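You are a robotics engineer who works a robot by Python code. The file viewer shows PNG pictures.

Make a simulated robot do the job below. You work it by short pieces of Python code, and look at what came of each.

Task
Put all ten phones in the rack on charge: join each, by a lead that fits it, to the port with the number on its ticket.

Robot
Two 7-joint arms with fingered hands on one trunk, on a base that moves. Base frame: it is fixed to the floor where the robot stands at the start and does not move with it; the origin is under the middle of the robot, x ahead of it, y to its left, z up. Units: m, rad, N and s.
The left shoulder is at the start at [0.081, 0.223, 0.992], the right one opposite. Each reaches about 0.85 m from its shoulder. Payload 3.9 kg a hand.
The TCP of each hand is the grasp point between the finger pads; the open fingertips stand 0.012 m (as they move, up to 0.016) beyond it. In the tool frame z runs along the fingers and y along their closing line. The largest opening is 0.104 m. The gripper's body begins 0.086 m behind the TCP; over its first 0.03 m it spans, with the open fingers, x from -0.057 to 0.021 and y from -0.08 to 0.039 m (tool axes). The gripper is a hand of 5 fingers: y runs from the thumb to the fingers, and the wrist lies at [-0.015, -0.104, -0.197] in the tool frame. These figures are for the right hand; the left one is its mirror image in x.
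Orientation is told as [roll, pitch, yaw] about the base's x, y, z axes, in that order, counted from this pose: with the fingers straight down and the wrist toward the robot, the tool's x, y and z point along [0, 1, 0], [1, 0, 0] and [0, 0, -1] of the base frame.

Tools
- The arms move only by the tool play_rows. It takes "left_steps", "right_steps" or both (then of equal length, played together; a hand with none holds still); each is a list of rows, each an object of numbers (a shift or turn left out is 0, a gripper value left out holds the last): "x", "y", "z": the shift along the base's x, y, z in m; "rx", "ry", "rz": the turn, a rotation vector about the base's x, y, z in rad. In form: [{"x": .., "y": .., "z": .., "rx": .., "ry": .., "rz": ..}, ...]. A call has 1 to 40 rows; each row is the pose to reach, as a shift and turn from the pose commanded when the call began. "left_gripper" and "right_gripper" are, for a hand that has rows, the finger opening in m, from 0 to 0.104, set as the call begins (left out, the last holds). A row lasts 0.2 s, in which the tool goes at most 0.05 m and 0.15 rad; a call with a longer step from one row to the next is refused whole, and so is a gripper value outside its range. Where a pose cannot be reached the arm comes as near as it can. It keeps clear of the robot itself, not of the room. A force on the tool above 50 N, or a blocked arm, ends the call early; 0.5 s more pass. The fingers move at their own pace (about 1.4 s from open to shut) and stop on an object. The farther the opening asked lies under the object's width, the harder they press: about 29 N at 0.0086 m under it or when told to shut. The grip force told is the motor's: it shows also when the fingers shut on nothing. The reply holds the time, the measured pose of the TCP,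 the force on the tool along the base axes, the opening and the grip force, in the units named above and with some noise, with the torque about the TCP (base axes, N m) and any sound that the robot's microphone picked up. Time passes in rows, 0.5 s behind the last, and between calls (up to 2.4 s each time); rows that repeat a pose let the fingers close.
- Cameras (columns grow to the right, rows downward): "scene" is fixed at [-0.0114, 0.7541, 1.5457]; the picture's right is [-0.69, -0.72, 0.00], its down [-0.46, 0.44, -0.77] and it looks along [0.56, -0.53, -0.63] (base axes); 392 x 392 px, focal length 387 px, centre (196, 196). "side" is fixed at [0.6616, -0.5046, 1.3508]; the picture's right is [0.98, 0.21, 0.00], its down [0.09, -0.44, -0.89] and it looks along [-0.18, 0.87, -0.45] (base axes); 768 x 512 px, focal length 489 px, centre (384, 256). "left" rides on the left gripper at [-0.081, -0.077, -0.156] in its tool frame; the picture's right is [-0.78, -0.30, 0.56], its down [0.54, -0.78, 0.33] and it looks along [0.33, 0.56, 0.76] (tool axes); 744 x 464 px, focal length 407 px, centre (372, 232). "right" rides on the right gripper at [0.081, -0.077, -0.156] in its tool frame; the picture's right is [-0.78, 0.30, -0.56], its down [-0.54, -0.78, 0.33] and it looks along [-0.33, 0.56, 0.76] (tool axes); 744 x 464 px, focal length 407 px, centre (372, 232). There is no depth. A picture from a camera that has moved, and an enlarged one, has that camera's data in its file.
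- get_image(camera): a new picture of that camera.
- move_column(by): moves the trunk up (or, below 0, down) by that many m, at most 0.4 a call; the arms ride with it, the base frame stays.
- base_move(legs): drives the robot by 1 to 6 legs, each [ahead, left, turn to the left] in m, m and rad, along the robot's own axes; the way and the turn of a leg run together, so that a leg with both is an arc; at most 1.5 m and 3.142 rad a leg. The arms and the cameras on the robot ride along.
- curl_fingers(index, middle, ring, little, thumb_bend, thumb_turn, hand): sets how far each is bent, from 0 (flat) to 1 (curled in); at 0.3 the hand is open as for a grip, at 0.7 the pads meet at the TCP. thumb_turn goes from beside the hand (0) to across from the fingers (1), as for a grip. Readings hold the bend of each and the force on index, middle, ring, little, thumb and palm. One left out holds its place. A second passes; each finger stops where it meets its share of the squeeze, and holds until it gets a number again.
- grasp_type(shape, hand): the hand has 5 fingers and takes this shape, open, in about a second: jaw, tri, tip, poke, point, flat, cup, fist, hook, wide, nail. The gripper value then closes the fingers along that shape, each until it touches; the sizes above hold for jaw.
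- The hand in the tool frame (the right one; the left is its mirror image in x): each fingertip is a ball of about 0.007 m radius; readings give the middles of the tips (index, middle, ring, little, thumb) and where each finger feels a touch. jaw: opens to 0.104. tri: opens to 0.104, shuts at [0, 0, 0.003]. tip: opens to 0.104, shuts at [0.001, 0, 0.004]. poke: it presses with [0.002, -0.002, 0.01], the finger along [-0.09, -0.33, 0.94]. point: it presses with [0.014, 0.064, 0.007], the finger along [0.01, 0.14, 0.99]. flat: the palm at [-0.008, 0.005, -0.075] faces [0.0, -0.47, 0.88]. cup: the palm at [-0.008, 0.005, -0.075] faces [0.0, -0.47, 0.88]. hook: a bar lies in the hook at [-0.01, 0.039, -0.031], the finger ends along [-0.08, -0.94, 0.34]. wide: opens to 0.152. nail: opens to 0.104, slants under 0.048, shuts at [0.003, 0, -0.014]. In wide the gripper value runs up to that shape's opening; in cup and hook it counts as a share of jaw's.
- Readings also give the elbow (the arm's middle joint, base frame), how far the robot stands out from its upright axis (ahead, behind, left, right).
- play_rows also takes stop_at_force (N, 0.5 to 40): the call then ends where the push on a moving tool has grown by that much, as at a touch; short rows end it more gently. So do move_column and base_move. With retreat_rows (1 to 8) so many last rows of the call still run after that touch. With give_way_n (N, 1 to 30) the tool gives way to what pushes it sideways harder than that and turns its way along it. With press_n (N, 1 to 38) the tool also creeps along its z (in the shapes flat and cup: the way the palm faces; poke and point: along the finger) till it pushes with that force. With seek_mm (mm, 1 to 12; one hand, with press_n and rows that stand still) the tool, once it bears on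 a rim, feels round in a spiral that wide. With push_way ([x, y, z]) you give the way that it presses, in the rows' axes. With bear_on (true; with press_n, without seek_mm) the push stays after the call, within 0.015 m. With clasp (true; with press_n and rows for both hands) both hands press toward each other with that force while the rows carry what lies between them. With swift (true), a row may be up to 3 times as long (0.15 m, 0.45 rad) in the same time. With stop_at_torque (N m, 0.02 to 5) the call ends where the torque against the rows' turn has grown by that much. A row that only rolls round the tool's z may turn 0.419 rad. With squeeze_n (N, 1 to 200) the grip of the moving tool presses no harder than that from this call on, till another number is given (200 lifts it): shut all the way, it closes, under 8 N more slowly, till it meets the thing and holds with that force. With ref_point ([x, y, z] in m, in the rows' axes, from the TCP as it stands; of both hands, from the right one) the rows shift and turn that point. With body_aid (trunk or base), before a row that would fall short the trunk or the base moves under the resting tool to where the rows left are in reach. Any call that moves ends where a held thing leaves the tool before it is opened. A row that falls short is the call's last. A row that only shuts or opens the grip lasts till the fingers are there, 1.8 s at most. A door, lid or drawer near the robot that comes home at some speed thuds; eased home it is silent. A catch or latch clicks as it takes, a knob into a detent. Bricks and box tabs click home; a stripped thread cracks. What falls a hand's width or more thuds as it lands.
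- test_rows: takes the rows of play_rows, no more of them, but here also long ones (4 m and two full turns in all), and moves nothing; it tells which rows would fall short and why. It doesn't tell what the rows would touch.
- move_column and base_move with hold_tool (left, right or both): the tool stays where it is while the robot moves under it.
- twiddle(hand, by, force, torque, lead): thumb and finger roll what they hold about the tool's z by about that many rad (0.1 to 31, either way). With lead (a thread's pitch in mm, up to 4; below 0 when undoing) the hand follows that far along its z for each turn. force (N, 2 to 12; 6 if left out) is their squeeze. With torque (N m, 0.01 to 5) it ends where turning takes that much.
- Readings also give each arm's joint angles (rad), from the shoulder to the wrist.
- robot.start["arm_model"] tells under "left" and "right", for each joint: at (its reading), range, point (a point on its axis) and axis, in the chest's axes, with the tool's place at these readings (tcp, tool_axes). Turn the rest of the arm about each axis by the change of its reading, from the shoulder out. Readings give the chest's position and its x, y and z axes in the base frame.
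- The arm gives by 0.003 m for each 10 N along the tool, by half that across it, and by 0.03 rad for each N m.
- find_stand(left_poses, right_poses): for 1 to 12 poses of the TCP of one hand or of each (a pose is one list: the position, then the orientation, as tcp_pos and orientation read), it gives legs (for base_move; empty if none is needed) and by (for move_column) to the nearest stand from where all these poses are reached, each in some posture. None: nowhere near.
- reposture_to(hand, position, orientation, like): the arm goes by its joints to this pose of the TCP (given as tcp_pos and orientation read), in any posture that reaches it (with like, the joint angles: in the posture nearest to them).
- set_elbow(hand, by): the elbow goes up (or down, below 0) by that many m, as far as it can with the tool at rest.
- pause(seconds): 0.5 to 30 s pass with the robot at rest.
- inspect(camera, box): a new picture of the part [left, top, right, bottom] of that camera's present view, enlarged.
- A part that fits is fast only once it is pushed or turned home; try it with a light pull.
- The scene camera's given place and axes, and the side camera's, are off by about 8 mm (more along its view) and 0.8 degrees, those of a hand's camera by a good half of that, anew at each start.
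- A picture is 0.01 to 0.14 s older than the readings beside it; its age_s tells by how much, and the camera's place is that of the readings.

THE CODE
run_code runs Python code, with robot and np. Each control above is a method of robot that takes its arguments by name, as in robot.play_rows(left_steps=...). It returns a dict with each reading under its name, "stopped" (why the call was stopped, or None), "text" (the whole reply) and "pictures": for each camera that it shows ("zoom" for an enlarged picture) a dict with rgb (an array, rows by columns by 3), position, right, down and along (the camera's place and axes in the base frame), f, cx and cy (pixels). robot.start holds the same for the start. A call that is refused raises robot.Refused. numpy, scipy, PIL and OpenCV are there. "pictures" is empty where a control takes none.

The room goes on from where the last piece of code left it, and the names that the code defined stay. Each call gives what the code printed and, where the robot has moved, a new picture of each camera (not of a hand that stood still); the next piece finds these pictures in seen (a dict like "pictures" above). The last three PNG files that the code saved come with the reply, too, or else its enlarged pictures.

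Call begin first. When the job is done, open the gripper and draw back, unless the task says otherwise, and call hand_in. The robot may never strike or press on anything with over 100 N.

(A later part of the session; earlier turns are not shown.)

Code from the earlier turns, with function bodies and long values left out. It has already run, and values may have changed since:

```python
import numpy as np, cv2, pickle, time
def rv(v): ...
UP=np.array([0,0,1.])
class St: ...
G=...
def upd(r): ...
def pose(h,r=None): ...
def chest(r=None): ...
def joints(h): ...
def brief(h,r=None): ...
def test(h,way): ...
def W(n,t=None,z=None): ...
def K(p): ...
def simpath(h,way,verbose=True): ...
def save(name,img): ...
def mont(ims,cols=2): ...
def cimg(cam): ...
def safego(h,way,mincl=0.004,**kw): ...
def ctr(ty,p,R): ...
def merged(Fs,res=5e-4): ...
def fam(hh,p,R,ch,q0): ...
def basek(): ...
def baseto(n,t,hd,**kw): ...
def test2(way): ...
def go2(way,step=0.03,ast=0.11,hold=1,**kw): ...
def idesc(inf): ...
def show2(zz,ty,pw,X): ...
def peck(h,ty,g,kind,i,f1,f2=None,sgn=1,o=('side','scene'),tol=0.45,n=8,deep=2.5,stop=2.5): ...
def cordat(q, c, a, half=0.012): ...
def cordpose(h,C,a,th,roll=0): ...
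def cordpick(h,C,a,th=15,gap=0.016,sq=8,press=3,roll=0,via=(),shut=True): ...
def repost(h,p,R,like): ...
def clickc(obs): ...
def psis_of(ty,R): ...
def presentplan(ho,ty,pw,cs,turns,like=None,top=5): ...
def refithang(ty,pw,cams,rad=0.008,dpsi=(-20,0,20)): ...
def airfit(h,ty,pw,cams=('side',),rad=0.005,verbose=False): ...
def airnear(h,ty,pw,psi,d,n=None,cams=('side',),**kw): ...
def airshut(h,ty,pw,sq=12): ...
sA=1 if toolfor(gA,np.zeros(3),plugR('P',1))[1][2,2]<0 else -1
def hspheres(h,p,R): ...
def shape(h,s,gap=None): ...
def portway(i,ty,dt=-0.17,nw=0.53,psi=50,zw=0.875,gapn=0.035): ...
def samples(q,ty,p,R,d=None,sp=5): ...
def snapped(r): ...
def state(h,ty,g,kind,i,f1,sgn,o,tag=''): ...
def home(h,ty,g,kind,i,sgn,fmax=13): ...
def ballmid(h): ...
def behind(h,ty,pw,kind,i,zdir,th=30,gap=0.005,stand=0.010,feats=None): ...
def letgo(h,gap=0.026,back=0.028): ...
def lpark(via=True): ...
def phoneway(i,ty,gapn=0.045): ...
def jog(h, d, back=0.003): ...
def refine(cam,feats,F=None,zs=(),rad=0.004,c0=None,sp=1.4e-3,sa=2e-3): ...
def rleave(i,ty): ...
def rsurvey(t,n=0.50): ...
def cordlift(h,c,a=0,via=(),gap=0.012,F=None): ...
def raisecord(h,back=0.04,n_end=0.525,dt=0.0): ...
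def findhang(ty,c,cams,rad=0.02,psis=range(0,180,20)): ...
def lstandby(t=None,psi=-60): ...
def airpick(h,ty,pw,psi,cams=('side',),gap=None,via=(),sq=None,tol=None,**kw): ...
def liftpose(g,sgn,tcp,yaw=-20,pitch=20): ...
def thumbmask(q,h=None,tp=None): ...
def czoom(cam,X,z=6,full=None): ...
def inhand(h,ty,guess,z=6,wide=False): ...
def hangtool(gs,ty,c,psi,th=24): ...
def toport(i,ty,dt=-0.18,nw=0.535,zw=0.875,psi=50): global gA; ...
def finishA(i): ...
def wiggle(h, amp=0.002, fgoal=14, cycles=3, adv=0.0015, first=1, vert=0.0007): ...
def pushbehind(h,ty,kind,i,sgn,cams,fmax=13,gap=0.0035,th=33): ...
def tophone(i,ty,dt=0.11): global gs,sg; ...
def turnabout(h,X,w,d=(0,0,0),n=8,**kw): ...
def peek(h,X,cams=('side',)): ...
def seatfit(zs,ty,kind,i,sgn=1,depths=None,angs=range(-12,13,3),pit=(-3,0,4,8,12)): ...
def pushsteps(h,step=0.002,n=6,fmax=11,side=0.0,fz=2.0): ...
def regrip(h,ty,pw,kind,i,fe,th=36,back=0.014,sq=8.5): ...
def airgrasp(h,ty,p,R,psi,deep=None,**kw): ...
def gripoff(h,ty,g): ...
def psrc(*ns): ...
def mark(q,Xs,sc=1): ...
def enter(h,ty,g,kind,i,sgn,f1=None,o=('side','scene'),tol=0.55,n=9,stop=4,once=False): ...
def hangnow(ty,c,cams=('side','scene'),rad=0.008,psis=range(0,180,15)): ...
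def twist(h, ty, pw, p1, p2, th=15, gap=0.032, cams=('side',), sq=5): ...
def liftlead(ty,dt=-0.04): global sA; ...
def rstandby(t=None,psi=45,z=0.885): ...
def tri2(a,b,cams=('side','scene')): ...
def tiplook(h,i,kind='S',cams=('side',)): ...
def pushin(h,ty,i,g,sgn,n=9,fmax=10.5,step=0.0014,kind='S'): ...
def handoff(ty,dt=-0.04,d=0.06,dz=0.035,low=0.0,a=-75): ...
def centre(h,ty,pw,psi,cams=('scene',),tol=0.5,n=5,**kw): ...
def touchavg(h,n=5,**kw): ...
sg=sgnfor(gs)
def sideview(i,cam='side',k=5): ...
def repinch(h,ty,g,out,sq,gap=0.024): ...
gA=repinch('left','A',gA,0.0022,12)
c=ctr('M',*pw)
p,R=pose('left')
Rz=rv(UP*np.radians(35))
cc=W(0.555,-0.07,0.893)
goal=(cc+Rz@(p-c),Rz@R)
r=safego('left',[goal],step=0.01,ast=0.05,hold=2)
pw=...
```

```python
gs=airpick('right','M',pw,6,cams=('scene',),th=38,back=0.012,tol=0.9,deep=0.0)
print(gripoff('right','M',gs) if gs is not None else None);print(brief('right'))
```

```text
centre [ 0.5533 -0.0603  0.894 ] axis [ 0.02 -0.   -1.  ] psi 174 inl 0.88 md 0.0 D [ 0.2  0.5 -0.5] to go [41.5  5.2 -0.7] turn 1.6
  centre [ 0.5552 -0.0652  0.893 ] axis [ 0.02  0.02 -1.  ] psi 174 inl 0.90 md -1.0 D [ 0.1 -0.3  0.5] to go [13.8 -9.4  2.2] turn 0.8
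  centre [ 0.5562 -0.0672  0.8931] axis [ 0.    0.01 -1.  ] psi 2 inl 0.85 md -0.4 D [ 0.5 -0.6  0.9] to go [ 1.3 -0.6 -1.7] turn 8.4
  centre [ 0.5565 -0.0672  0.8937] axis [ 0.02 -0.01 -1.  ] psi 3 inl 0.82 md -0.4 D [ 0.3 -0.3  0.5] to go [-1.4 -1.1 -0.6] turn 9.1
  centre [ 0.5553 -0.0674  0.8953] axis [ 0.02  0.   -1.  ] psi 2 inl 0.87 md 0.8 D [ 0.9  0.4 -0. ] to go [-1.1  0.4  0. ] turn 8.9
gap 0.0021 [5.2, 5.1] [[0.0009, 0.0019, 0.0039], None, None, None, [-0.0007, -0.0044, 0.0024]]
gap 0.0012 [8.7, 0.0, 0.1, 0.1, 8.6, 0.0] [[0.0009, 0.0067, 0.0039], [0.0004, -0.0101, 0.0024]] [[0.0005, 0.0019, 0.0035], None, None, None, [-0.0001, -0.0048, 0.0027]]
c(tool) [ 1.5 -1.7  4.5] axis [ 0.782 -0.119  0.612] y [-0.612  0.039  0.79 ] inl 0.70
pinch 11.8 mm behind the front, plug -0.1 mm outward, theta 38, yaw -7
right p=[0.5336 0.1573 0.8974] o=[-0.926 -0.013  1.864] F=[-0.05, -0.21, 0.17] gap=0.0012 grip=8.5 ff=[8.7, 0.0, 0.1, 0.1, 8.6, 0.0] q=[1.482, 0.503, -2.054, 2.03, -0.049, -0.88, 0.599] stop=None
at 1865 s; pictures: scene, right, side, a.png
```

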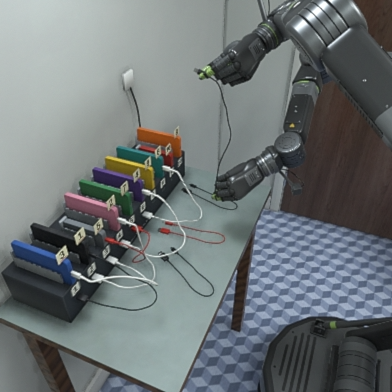

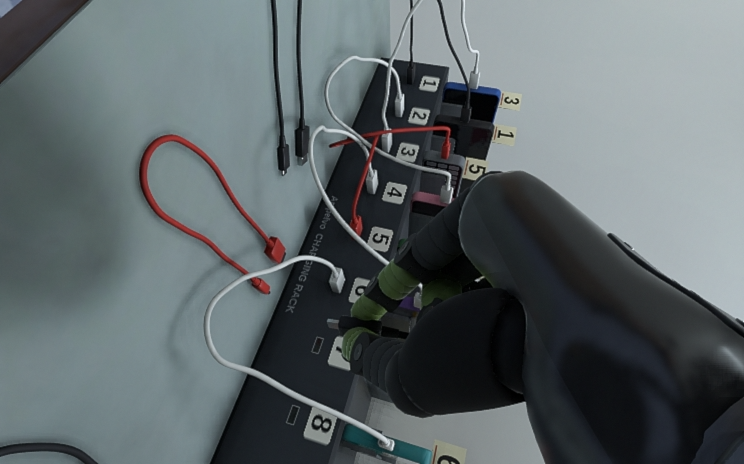

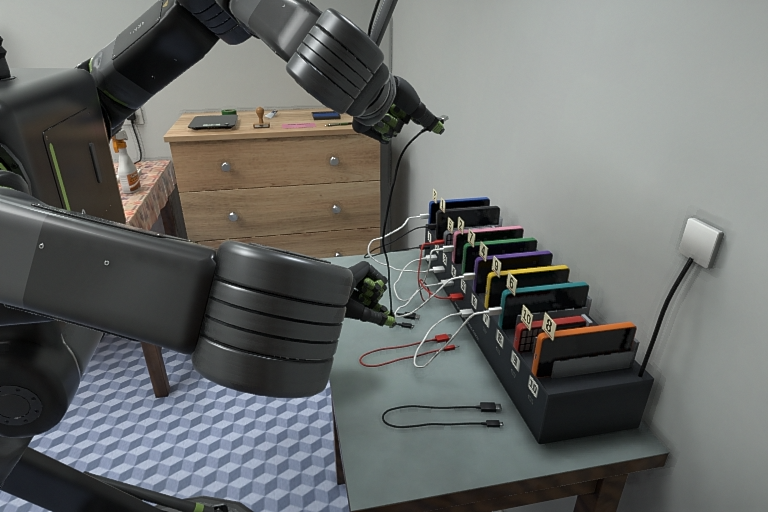

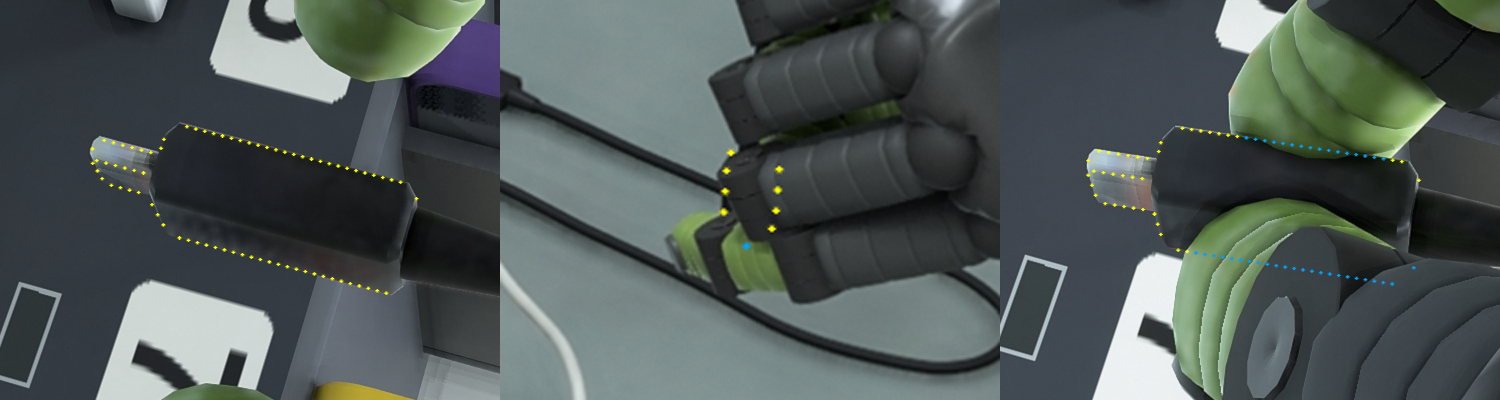

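```python
bt=basek()[1]
Lh=liftpose(gA,sA,W(0.57,bt-0.0,1.16));Rh=hangtool(gs,'M',W(0.535,bt-0.03,0.89),45)
print(test2([(Lh,Rh)])[:80])
r=go2([(Lh,Rh)],step=0.015,ast=0.06);print(brief('left'));print(brief('right'))
baseto(0.075,-0.17,0)
ok=toport(7,'M');print(ok,gripoff('left','A',gA))
```

```text
every row is in reach
left fingertips at the last pose, as now bent (base frame)
left p=[0.5469 0.1658 1.1582] o=[-0.995 -0.013  1.667] F=[-0.6, 0.0, -0.8] gap=0.0083 grip=11.5 ff=[13.1, 0.0, 0.0, 0.0, 13.1, 0.0] q=[2.183, 0.073, -1.925, 1.937, -2.028, 1.772, 0.244] stop=None
right p=[0.5268 0.1221 0.8933] o=[-1.156 -0.005  2.768] F=[-0.4, -0.3, -0.1] gap=0.0009 grip=8.6 ff=[8.7, 0.0, 0.0, 0.1, 8.7, 0.1] q=[1.023, 0.836, -1.477, 1.721, -0.63, 0.529, 0.291] stop=None
base [ 0.079 -0.162  0.375] None []
{'eL': 0.0, 'mL': 0.325, 'cL': 0.005, 'eR': 0.0, 'mR': 0.792, 'cR': 0.09, 'pair': 0.034, 'cab': 0.258, 'cab_end': 0.258, 'pair_end': 0.061} [ 1.39 -0.01 -2.07  0.88 -2.28  1.44 -0.13] [ 0.73  0.78 -1.04  1.61 -0.92  0.86  0.4 ]
left p=[0.6373 0.2245 0.8343] o=[-0.65  -0.03   2.004] F=[0.6, -0.1, -0.4] gap=0.0083 grip=12.4 ff=[13.1, 0.0, 0.1, 0.1, 13.1, 0.0] q=[1.44, 0.07, -2.112, 1.176, -2.267, 1.552, 0.042] stop=None
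right p=[0.5772 0.0018 0.8779] o=[-1.149  0.005  2.852] F=[-0.5, -1.4, 0.4] gap=0.0005 grip=8.4 ff=[8.6, 0.0, 0.1, 0.0, 8.6, 0.0] q=[0.983, 0.852, -1.433, 1.616, -0.593, 0.721, 0.182] stop=None
True pinch 14.0 mm behind the front, plug -1.5 mm outward, theta 35, yaw -1
at 1875 s; pictures: scene, right, left, side, 4212_zoom.png
```

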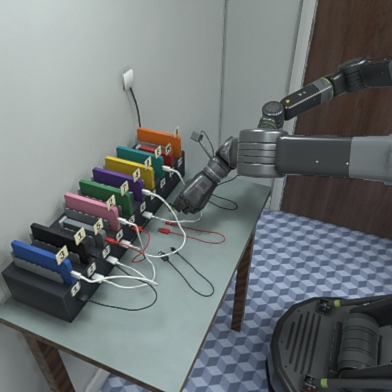

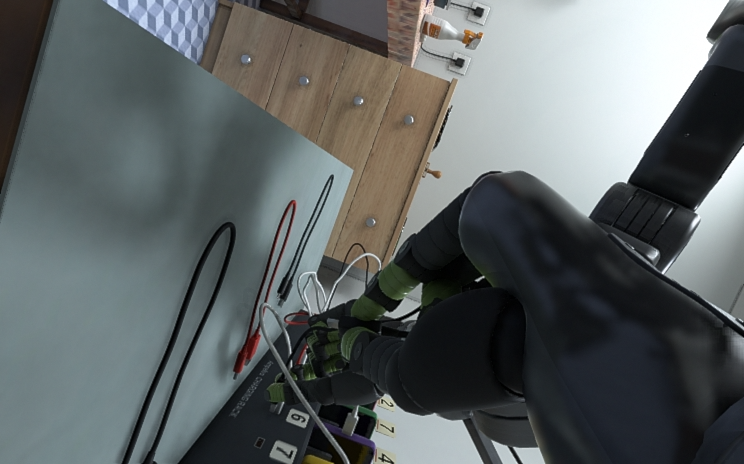

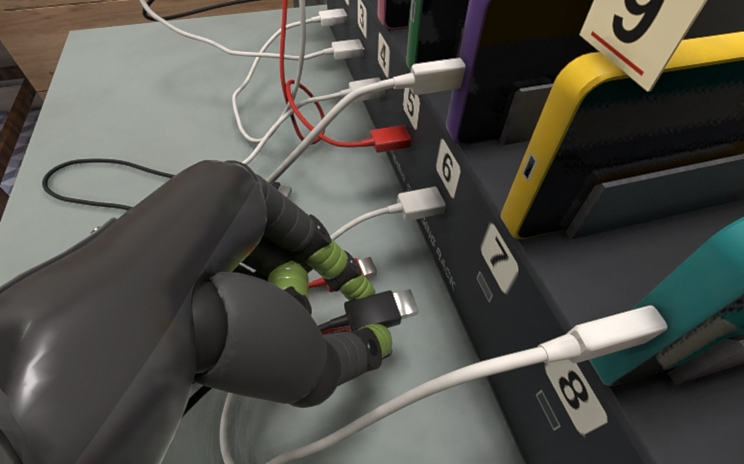

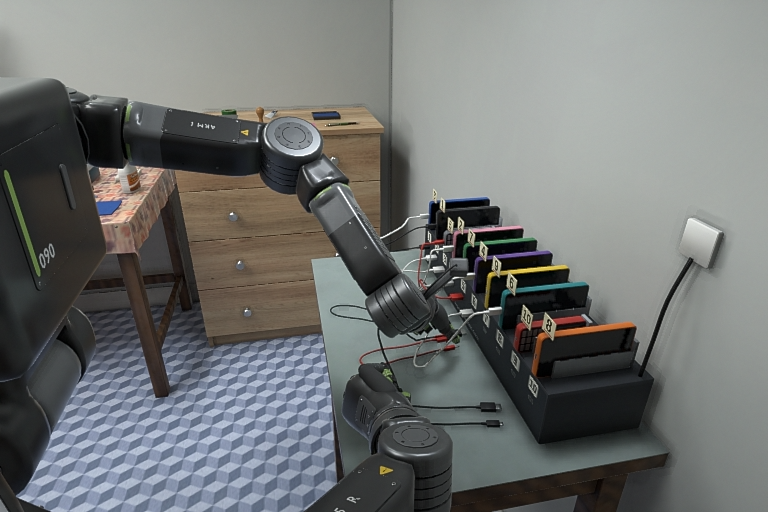

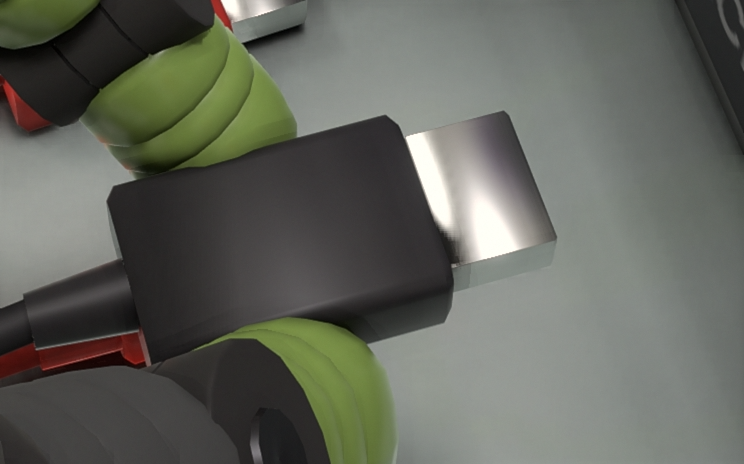

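```python
gA,ok=enter('left','A',gA,'P',7,sA,f1=[('P',7),('P',8),('S',7)],o=('side','scene'),tol=0.75,n=10);print(ok)
```

```text
0 [-61.1  -0.1   3.1] tip [-36.2   0.6   1. ] rpy [ 0.5 -2.5  0.5] F [ 0.4 -0.3 -0.3] ff 13.2 inl 0.77 ref 1 sl 0.2 lat 0.0 sc [6.2 6.4]
1 [-29.3  -1.8   1. ] tip [-4.9 -0.4 -1.7] rpy [-1.6 -0.  -0.2] F [ 0.1  0.2 -0.4] ff 12.0 inl 0.70 ref 1 sl -0.0 lat 0.0 sc [5. 5.]
2 [-28.2   0.1   2.6] tip [-4.2  0.2 -0. ] rpy [-2.1  0.3  0.3] F [-0.2 -0.1 -0.2] ff 12.5 inl 0.78 ref 1 sl -0.2 lat 0.1 sc [5.1 4.9]
  ! ["stopped in row 14 (left hand): the force on the tool changed by as much as was asked; the commanded pose now lies on the row's line, as far along as the tool got"]
3 [-23.5   0.3   3.5] tip [ 1.3 -0.7  0. ] rpy [-2.7 -1.3 -0.8] F [-2.6  1.   0.1] ff 13.5 inl 0.75 ref 1 sl -0.6 lat 0.1 sc [5.4 4.7]
True
at 1886 s; pictures: scene, left, side, a.png
```

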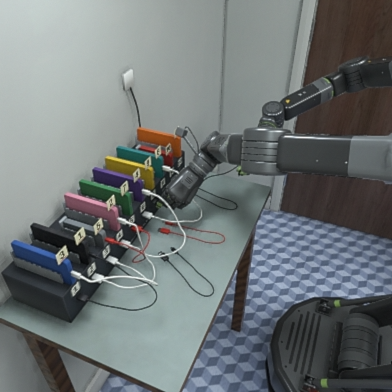

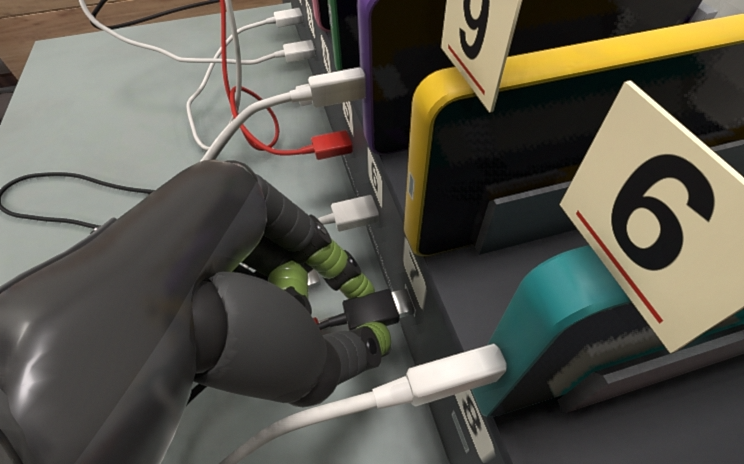

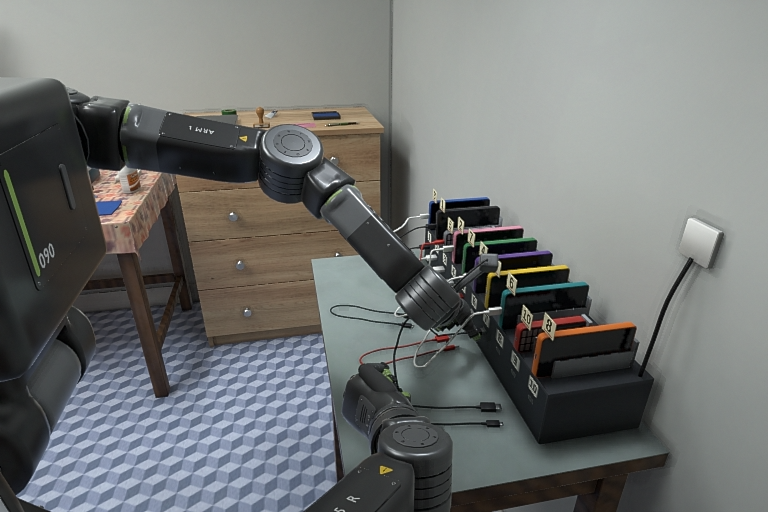

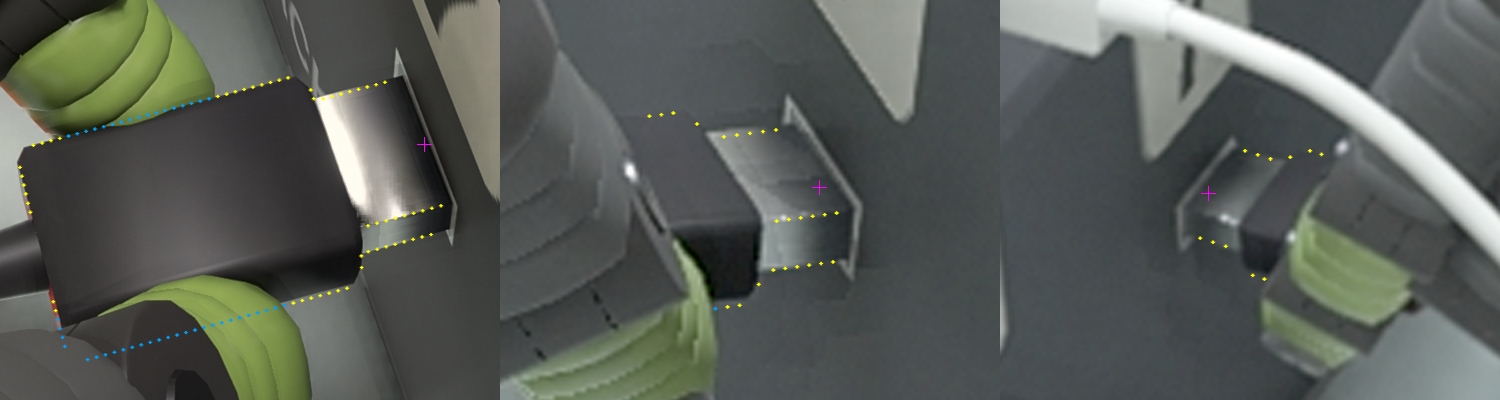

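```python
ok=finishA(7);print(brief('right'))
```

```text
! ["stopped in row 20 (left hand): the force on the tool changed by as much as was asked; the commanded pose now lies on the row's line, as far along as the tool got"]
left p=[0.6789 0.2401 0.8332] o=[-0.595 -0.021  2.002] F=[-5.4, -0.4, -0.9] gap=0.0084 grip=12.0 ff=[13.5, 0.0, 0.0, 0.1, 10.8, 0.0] q=[1.408, -0.017, -2.082, 0.878, -2.21, 1.443, -0.176] stop=stopped in row 20 (left hand): the force on the tool changed by as much as was asked; the commanded pose now lies on the row's line, as far along as the tool got [[-0.0033, 0.0136, 0.0047], [-0.0018, -0.0123, 0.0037]]
seated? tip n,t,z [6.4 0.1 0.1]  roll,pitchdown,yaw [-7.1 -0.8  2. ] of 9 inl 0.71 score 12.5
off [-2.6  0.6 -0.1]
gap 0.0019 [0.0, 0.0] [[-0.002, 0.0094, 0.0043], [-0.0001, -0.0098, 0.0029]]
  ! ["stopped in row 8 (left hand): the force on the tool changed by as much as was asked; the commanded pose now lies on the row's line, as far along as the tool got"]
balls at [-33.3  -2.   -0.8] True [[-0.0048, 0.0075, 0.006], None, None, None, None]
   push [-6.7  1.   0.3] [5.9, 1.6]
   push [-9.1  1.8  0.1] [8.4, 2.0]
  ! ['heard: snap']
   push [-15.4   1.4  -0.2] [13.8, 2.5]
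snap True
seated? tip n,t,z [ 9.  -0.2 -0.1]  roll,pitchdown,yaw [-1.4  0.2 -1.3] of 9 inl 0.77 score 9.9
right p=[0.578  0.0014 0.8773] o=[-1.149  0.003  2.853] F=[0.0, 0.2, 0.1] gap=0.0 grip=8.2 ff=[8.6, 0.0, 0.0, 0.0, 8.5, 0.1] q=[0.983, 0.852, -1.433, 1.616, -0.593, 0.721, 0.183] stop=None
at 1927 s; pictures: scene, left, side, a.png
```

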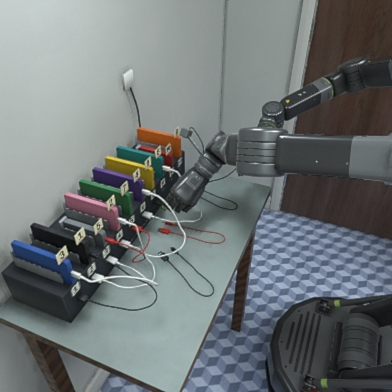

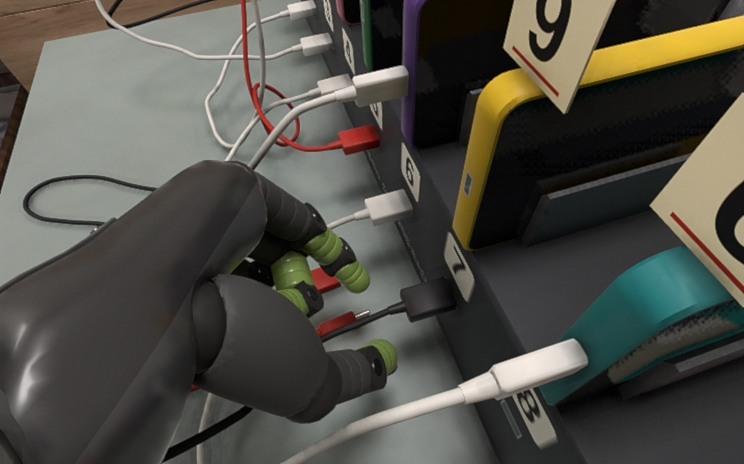

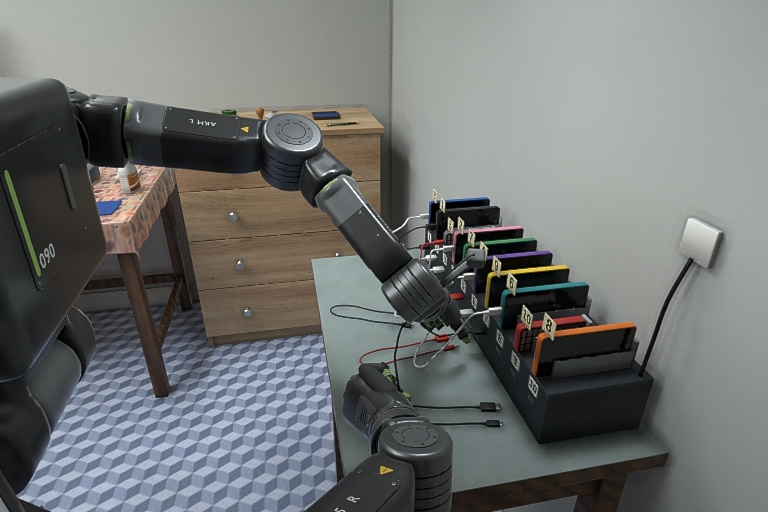

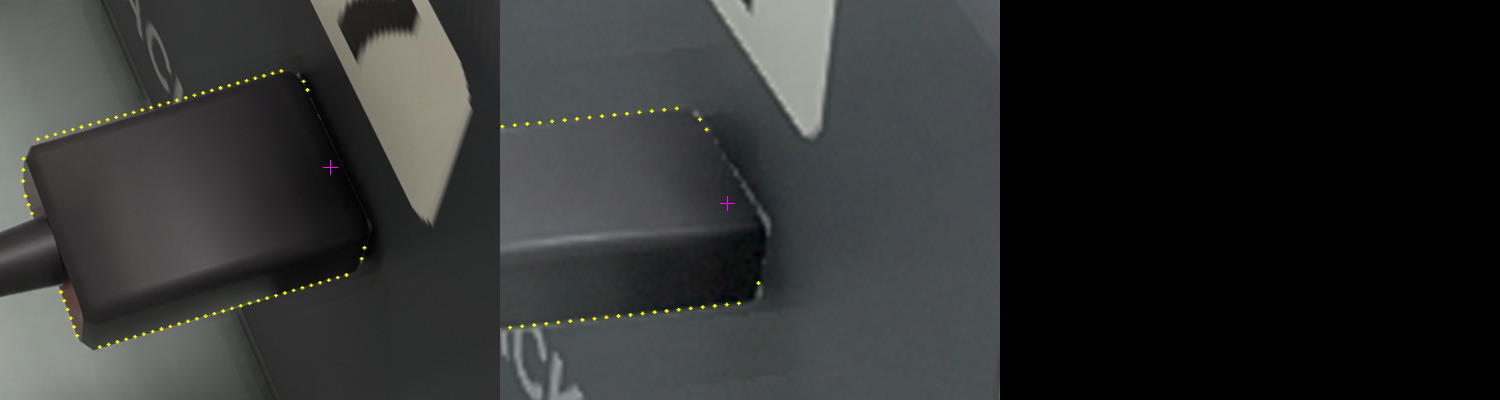

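```python
r=lpark();print(brief('left'))
p,R=pose('right');r=safego('right',[(p+W(-0.005,0.03,0.045),R)],hold=0)
baseto(0.075,0.04,0);print(brief('right'),np.round(K(pose('right')[0]),3))
ok=tophone(5,'M');print(ok,gripoff('right','M',gs))
```

```text
left p=[0.4161 0.2978 1.0593] o=[-0.437  0.     1.334] F=[-0.4, 0.7, 0.8] gap=0.024 grip=0.1 ff=[0.1, 0.0, 0.0, 0.1, 0.0, 0.0] q=[2.162, 1.148, -2.08, 2.391, -2.171, 1.47, -0.798] stop=None
base [ 0.074  0.037 -0.313] None []
right p=[0.4825 0.2058 0.9241] o=[-1.149  0.005  2.846] F=[0.9, 0.0, 0.7] gap=0.0 grip=8.7 ff=[8.6, 0.1, 0.0, 0.0, 8.5, 0.0] q=[1.093, 0.848, -1.47, 1.724, -0.641, 0.644, 0.342] stop=None [ 0.525 -0.001  0.924]
base [0.076 0.182 0.146] None []
c(tool) [ 1.4 -0.7  5.9] axis [ 0.853 -0.116  0.509] y [-0.515 -0.026  0.857] 0.97
sim maxerr 0.000 minmarg 0.35 clear 0.003 other 0.197 [ 1.55 -0.05 -2.04  0.85 -2.04  1.59 -0.28]
right p=[0.5881 0.3347 0.9169] o=[ 0.541 -0.026 -1.285] F=[0.1, 0.7, -0.2] gap=0.0 grip=8.0 ff=[8.0, 0.1, 0.1, 0.0, 8.0, 0.0] q=[1.637, 0.038, -2.087, 1.175, -1.977, 1.651, -0.077] stop=None
c(tool) [ 1.3 -0.9  6.5] axis [ 0.851 -0.113  0.512] y [-0.517 -0.019  0.856] 0.96 tip n,t,z [-38.3   0.2   0.8]  roll,pitchdown,yaw [-0.3  0.2 -0.4]
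True pinch 12.5 mm behind the front, plug 1.9 mm outward, theta 31, yaw -6
at 1949 s; pictures: scene, right, left, side, 4308_zoom.png, 4313_zoom.png
```

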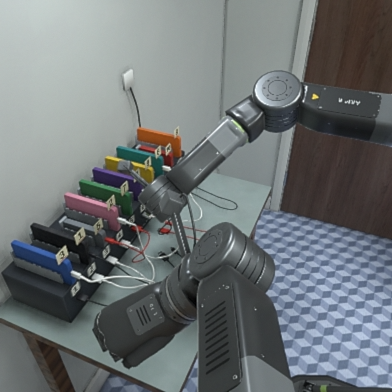

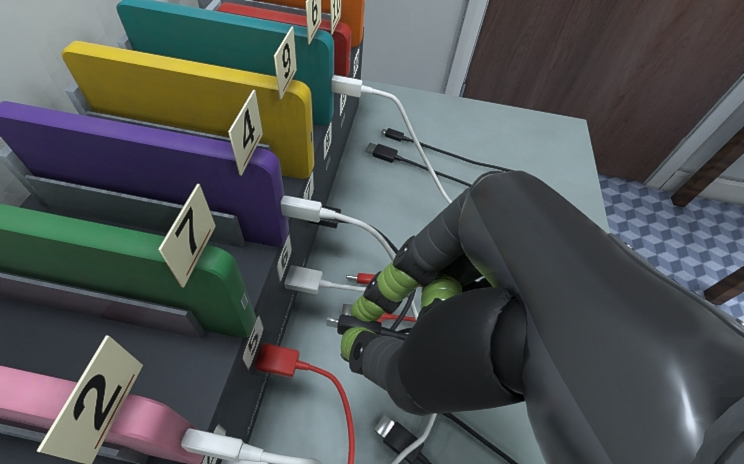

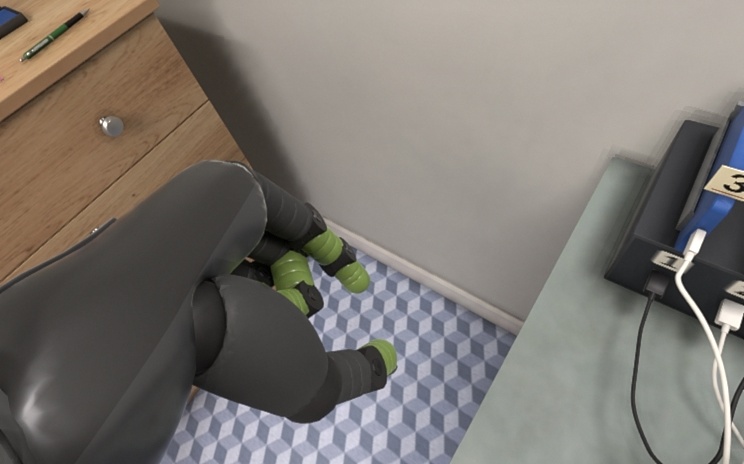

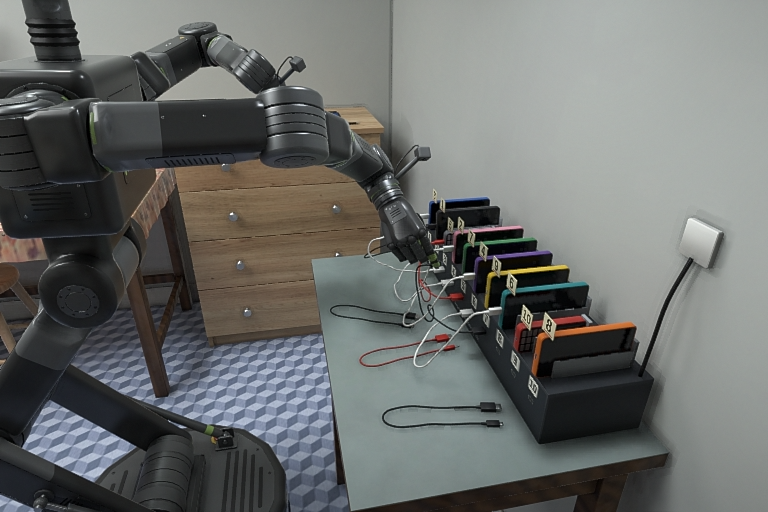

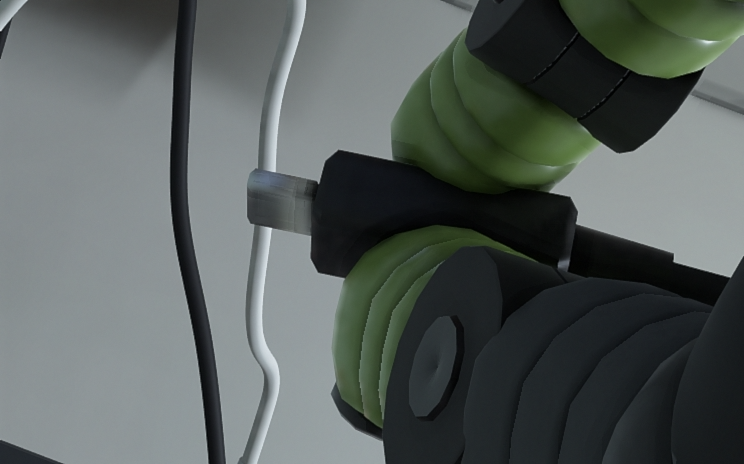

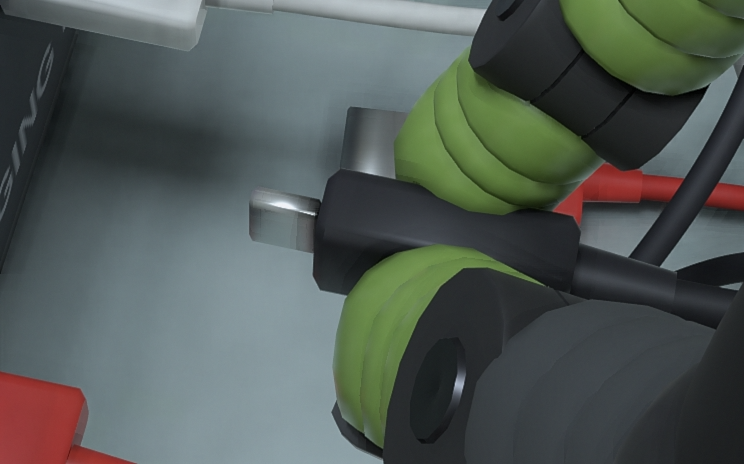

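```python
f1=[('S',5),('S',7),('P',8),('P',9)]
gs,ok=enter('right','M',gs,'S',5,sg,f1=f1,o=('side',),once=True,tol=0.55,n=11);print(ok)
save('b.png',mont(tiplook('right',5)+[cv2.resize(sideview(5),(750,400))[:,200:700]],3))
```

```text
0 [-58.9   0.5   5.2] tip [-40.3   1.   -0.7] rpy [-0.3 -0.5 -0.1] F [-0.2  0.2  0.2] ff 7.9 inl 0.91 ref 1 sl 0.1 lat 0.0 sc [7.1]
1 [-25.7  -0.4   5. ] tip [-7.4 -0.1 -2. ] rpy [0.3 0.3 0.3] F [ 0.1  0.2 -0.2] ff 8.0 inl 0.94 ref 1 sl 0.3 lat 0.0 sc [7.4]
2 [-20.9  -1.2   6.9] tip [-2.3 -0.4 -0.5] rpy [0.1 0.5 0.3] F [-0.2  0.1  0.1] ff 8.0 inl 0.97 ref 1 sl 1.0 lat 0.1 sc [7.5]
  ! ["stopped in row 10 (right hand): the force on the tool changed by as much as was asked; the commanded pose now lies on the row's line, as far along as the tool got"]
3 [-18.   -1.3   4.9] tip [ 1.2  0.  -0.6] rpy [-5.2  1.4  4.2] F [-3.1 -0.7 -0. ] ff 9.2 inl 1.00 ref 1 sl 0.0 lat 0.0 sc [0.]
True
at 1959 s; pictures: scene, right, side, a.png, b.png
```

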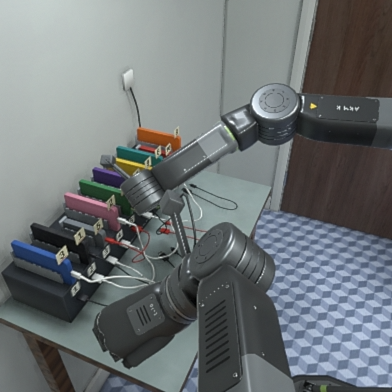

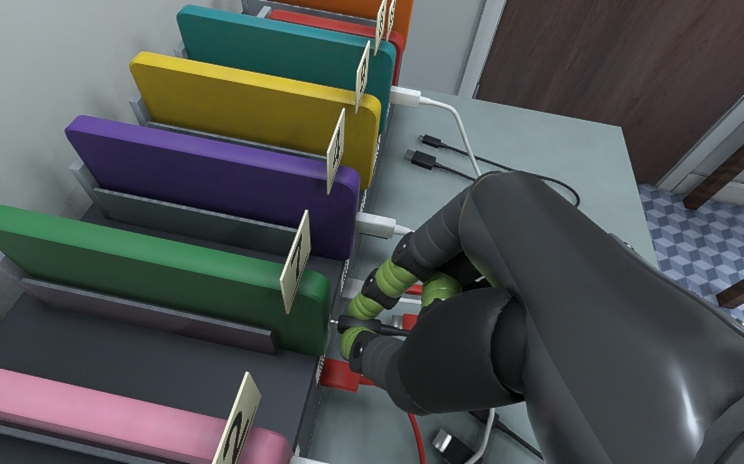

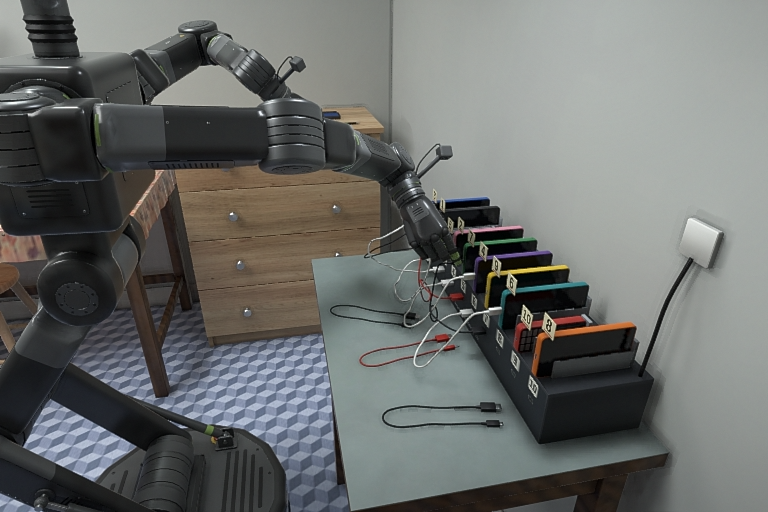

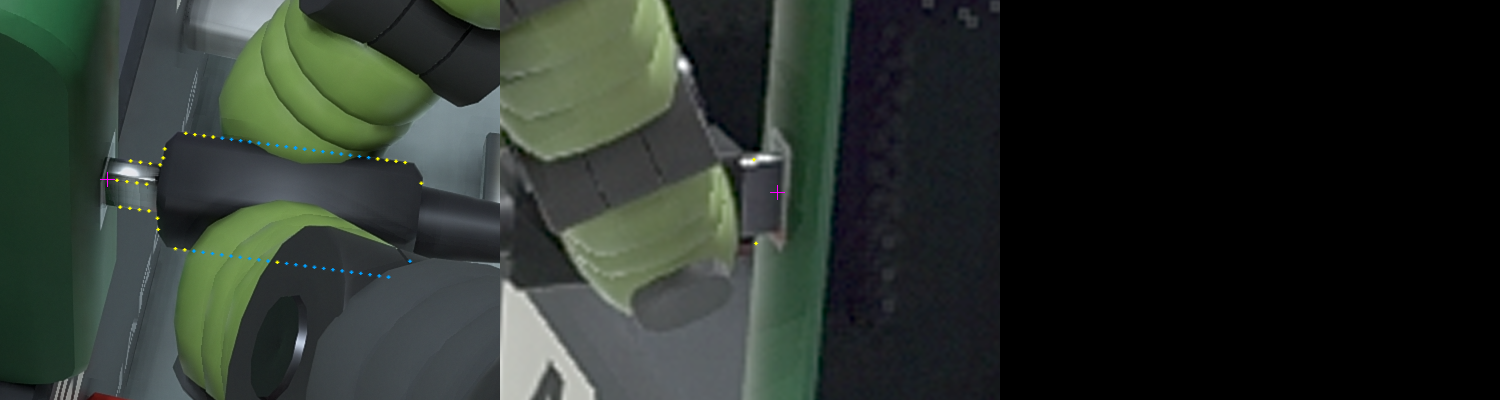

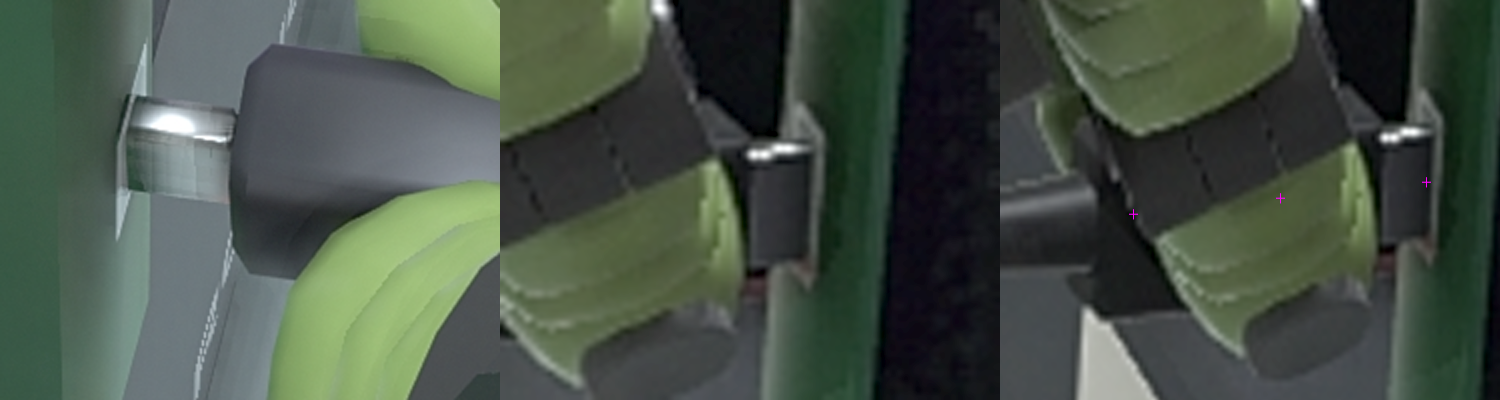

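```python
gs,ok=pushin('right','M',5,gs,sg);print(ok)
```

```text
push [-4.8 -0.5  0. ] [9.3, 9.0] rpy [-5.   7.7  2.9] inl 0.97 []
  push [-5.3 -0.8  0.4] [9.4, 9.3] rpy [-4.8  4.6  3. ] inl 1.00 []
  push [-6.6 -0.3  0.9] [8.7, 8.4] rpy [-1.7  5.5 -3.1] inl 1.00 []
  push [-7.7  1.   0.9] [8.7, 8.7] rpy [-1.3  3.5 -2.6] inl 1.00 []
  ! ['heard: snap']
  push [-6.9 -0.1  1.4] [8.9, 8.7] rpy [ 3.7  1.5 -3.2] inl 0.96 ['heard: snap']
True
at 1965 s; pictures: scene, right, side, a.png
```

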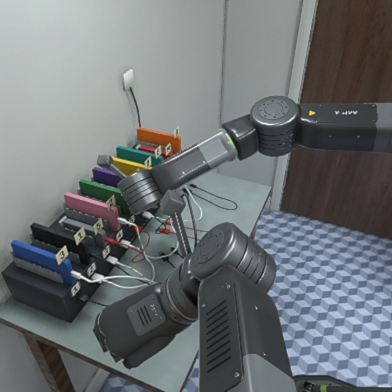

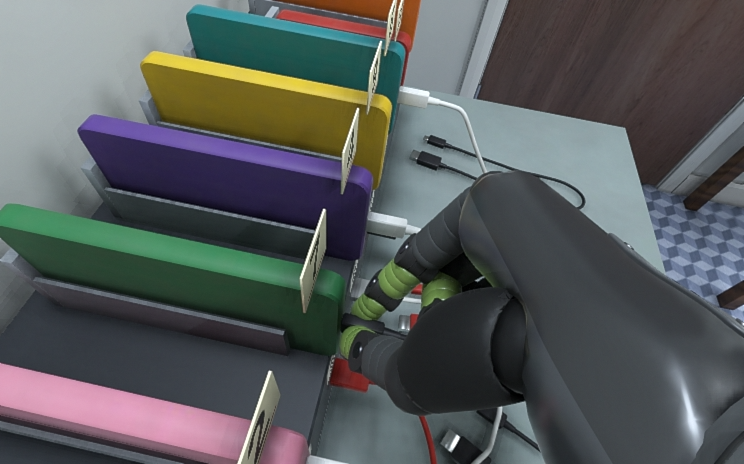

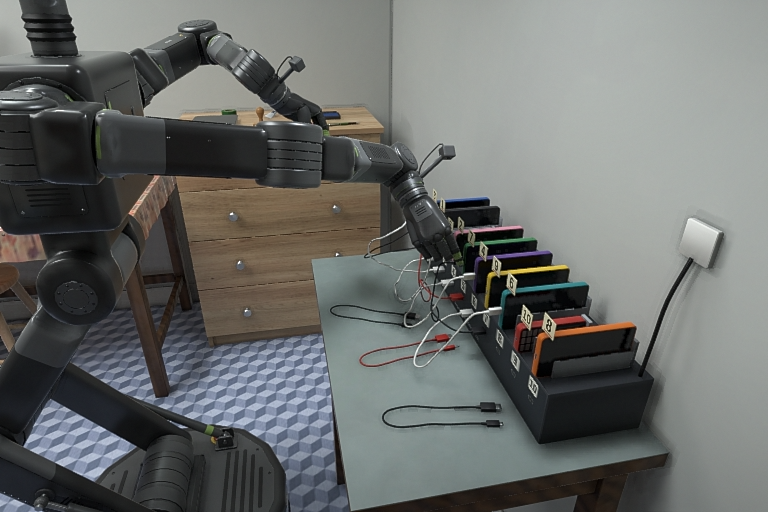

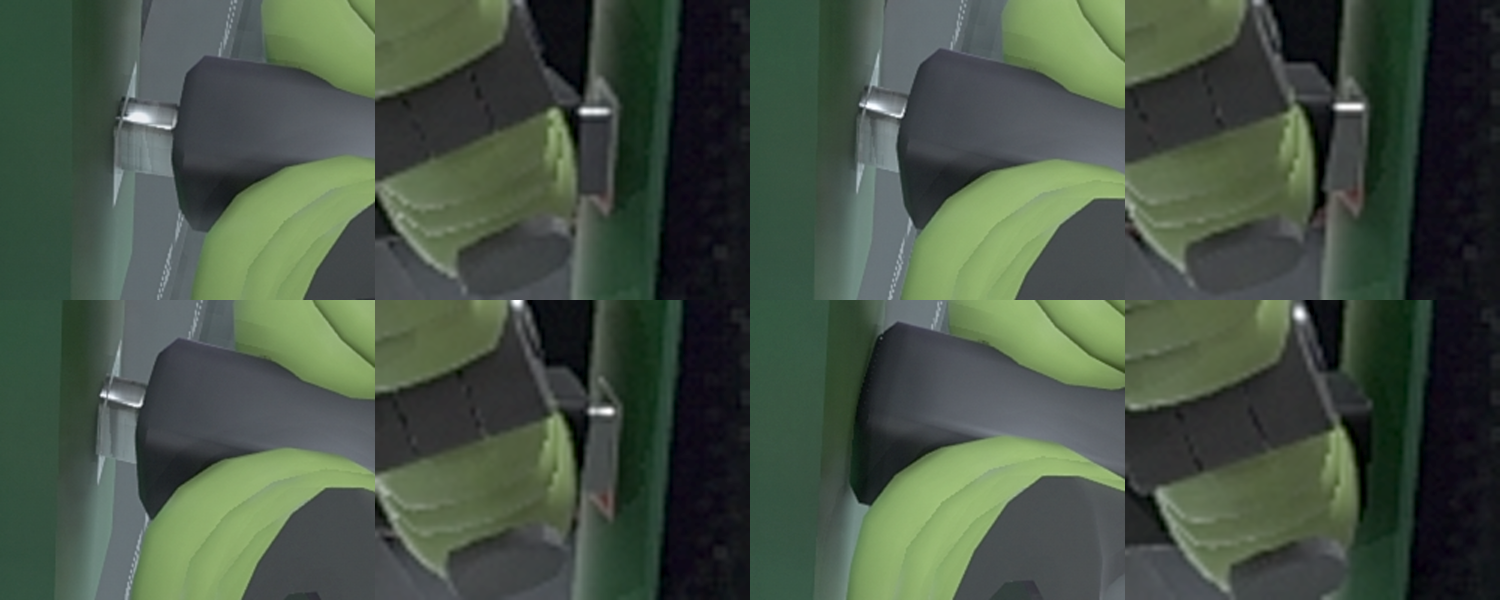

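```python
pw=rleave(5,'M');G.clip=None
r=rsurvey(0.05,0.45);F1=cimg('right')
save('b.png',merged([F1]))
```

```text
refine kept ([('S7', 25, [36.2, -37.1])], 0.2, [-3.7, 3.8, 0.1, -2.3, -2.3, -0.4], [])
seated? tip n,t,z [ 5.   0.7 -0.4]  roll,pitchdown,yaw [-1.   0.1 -1. ] of 5.5 inl 0.95 score 13.9
at 1975 s; pictures: scene, right, side, a.png, b.png
```

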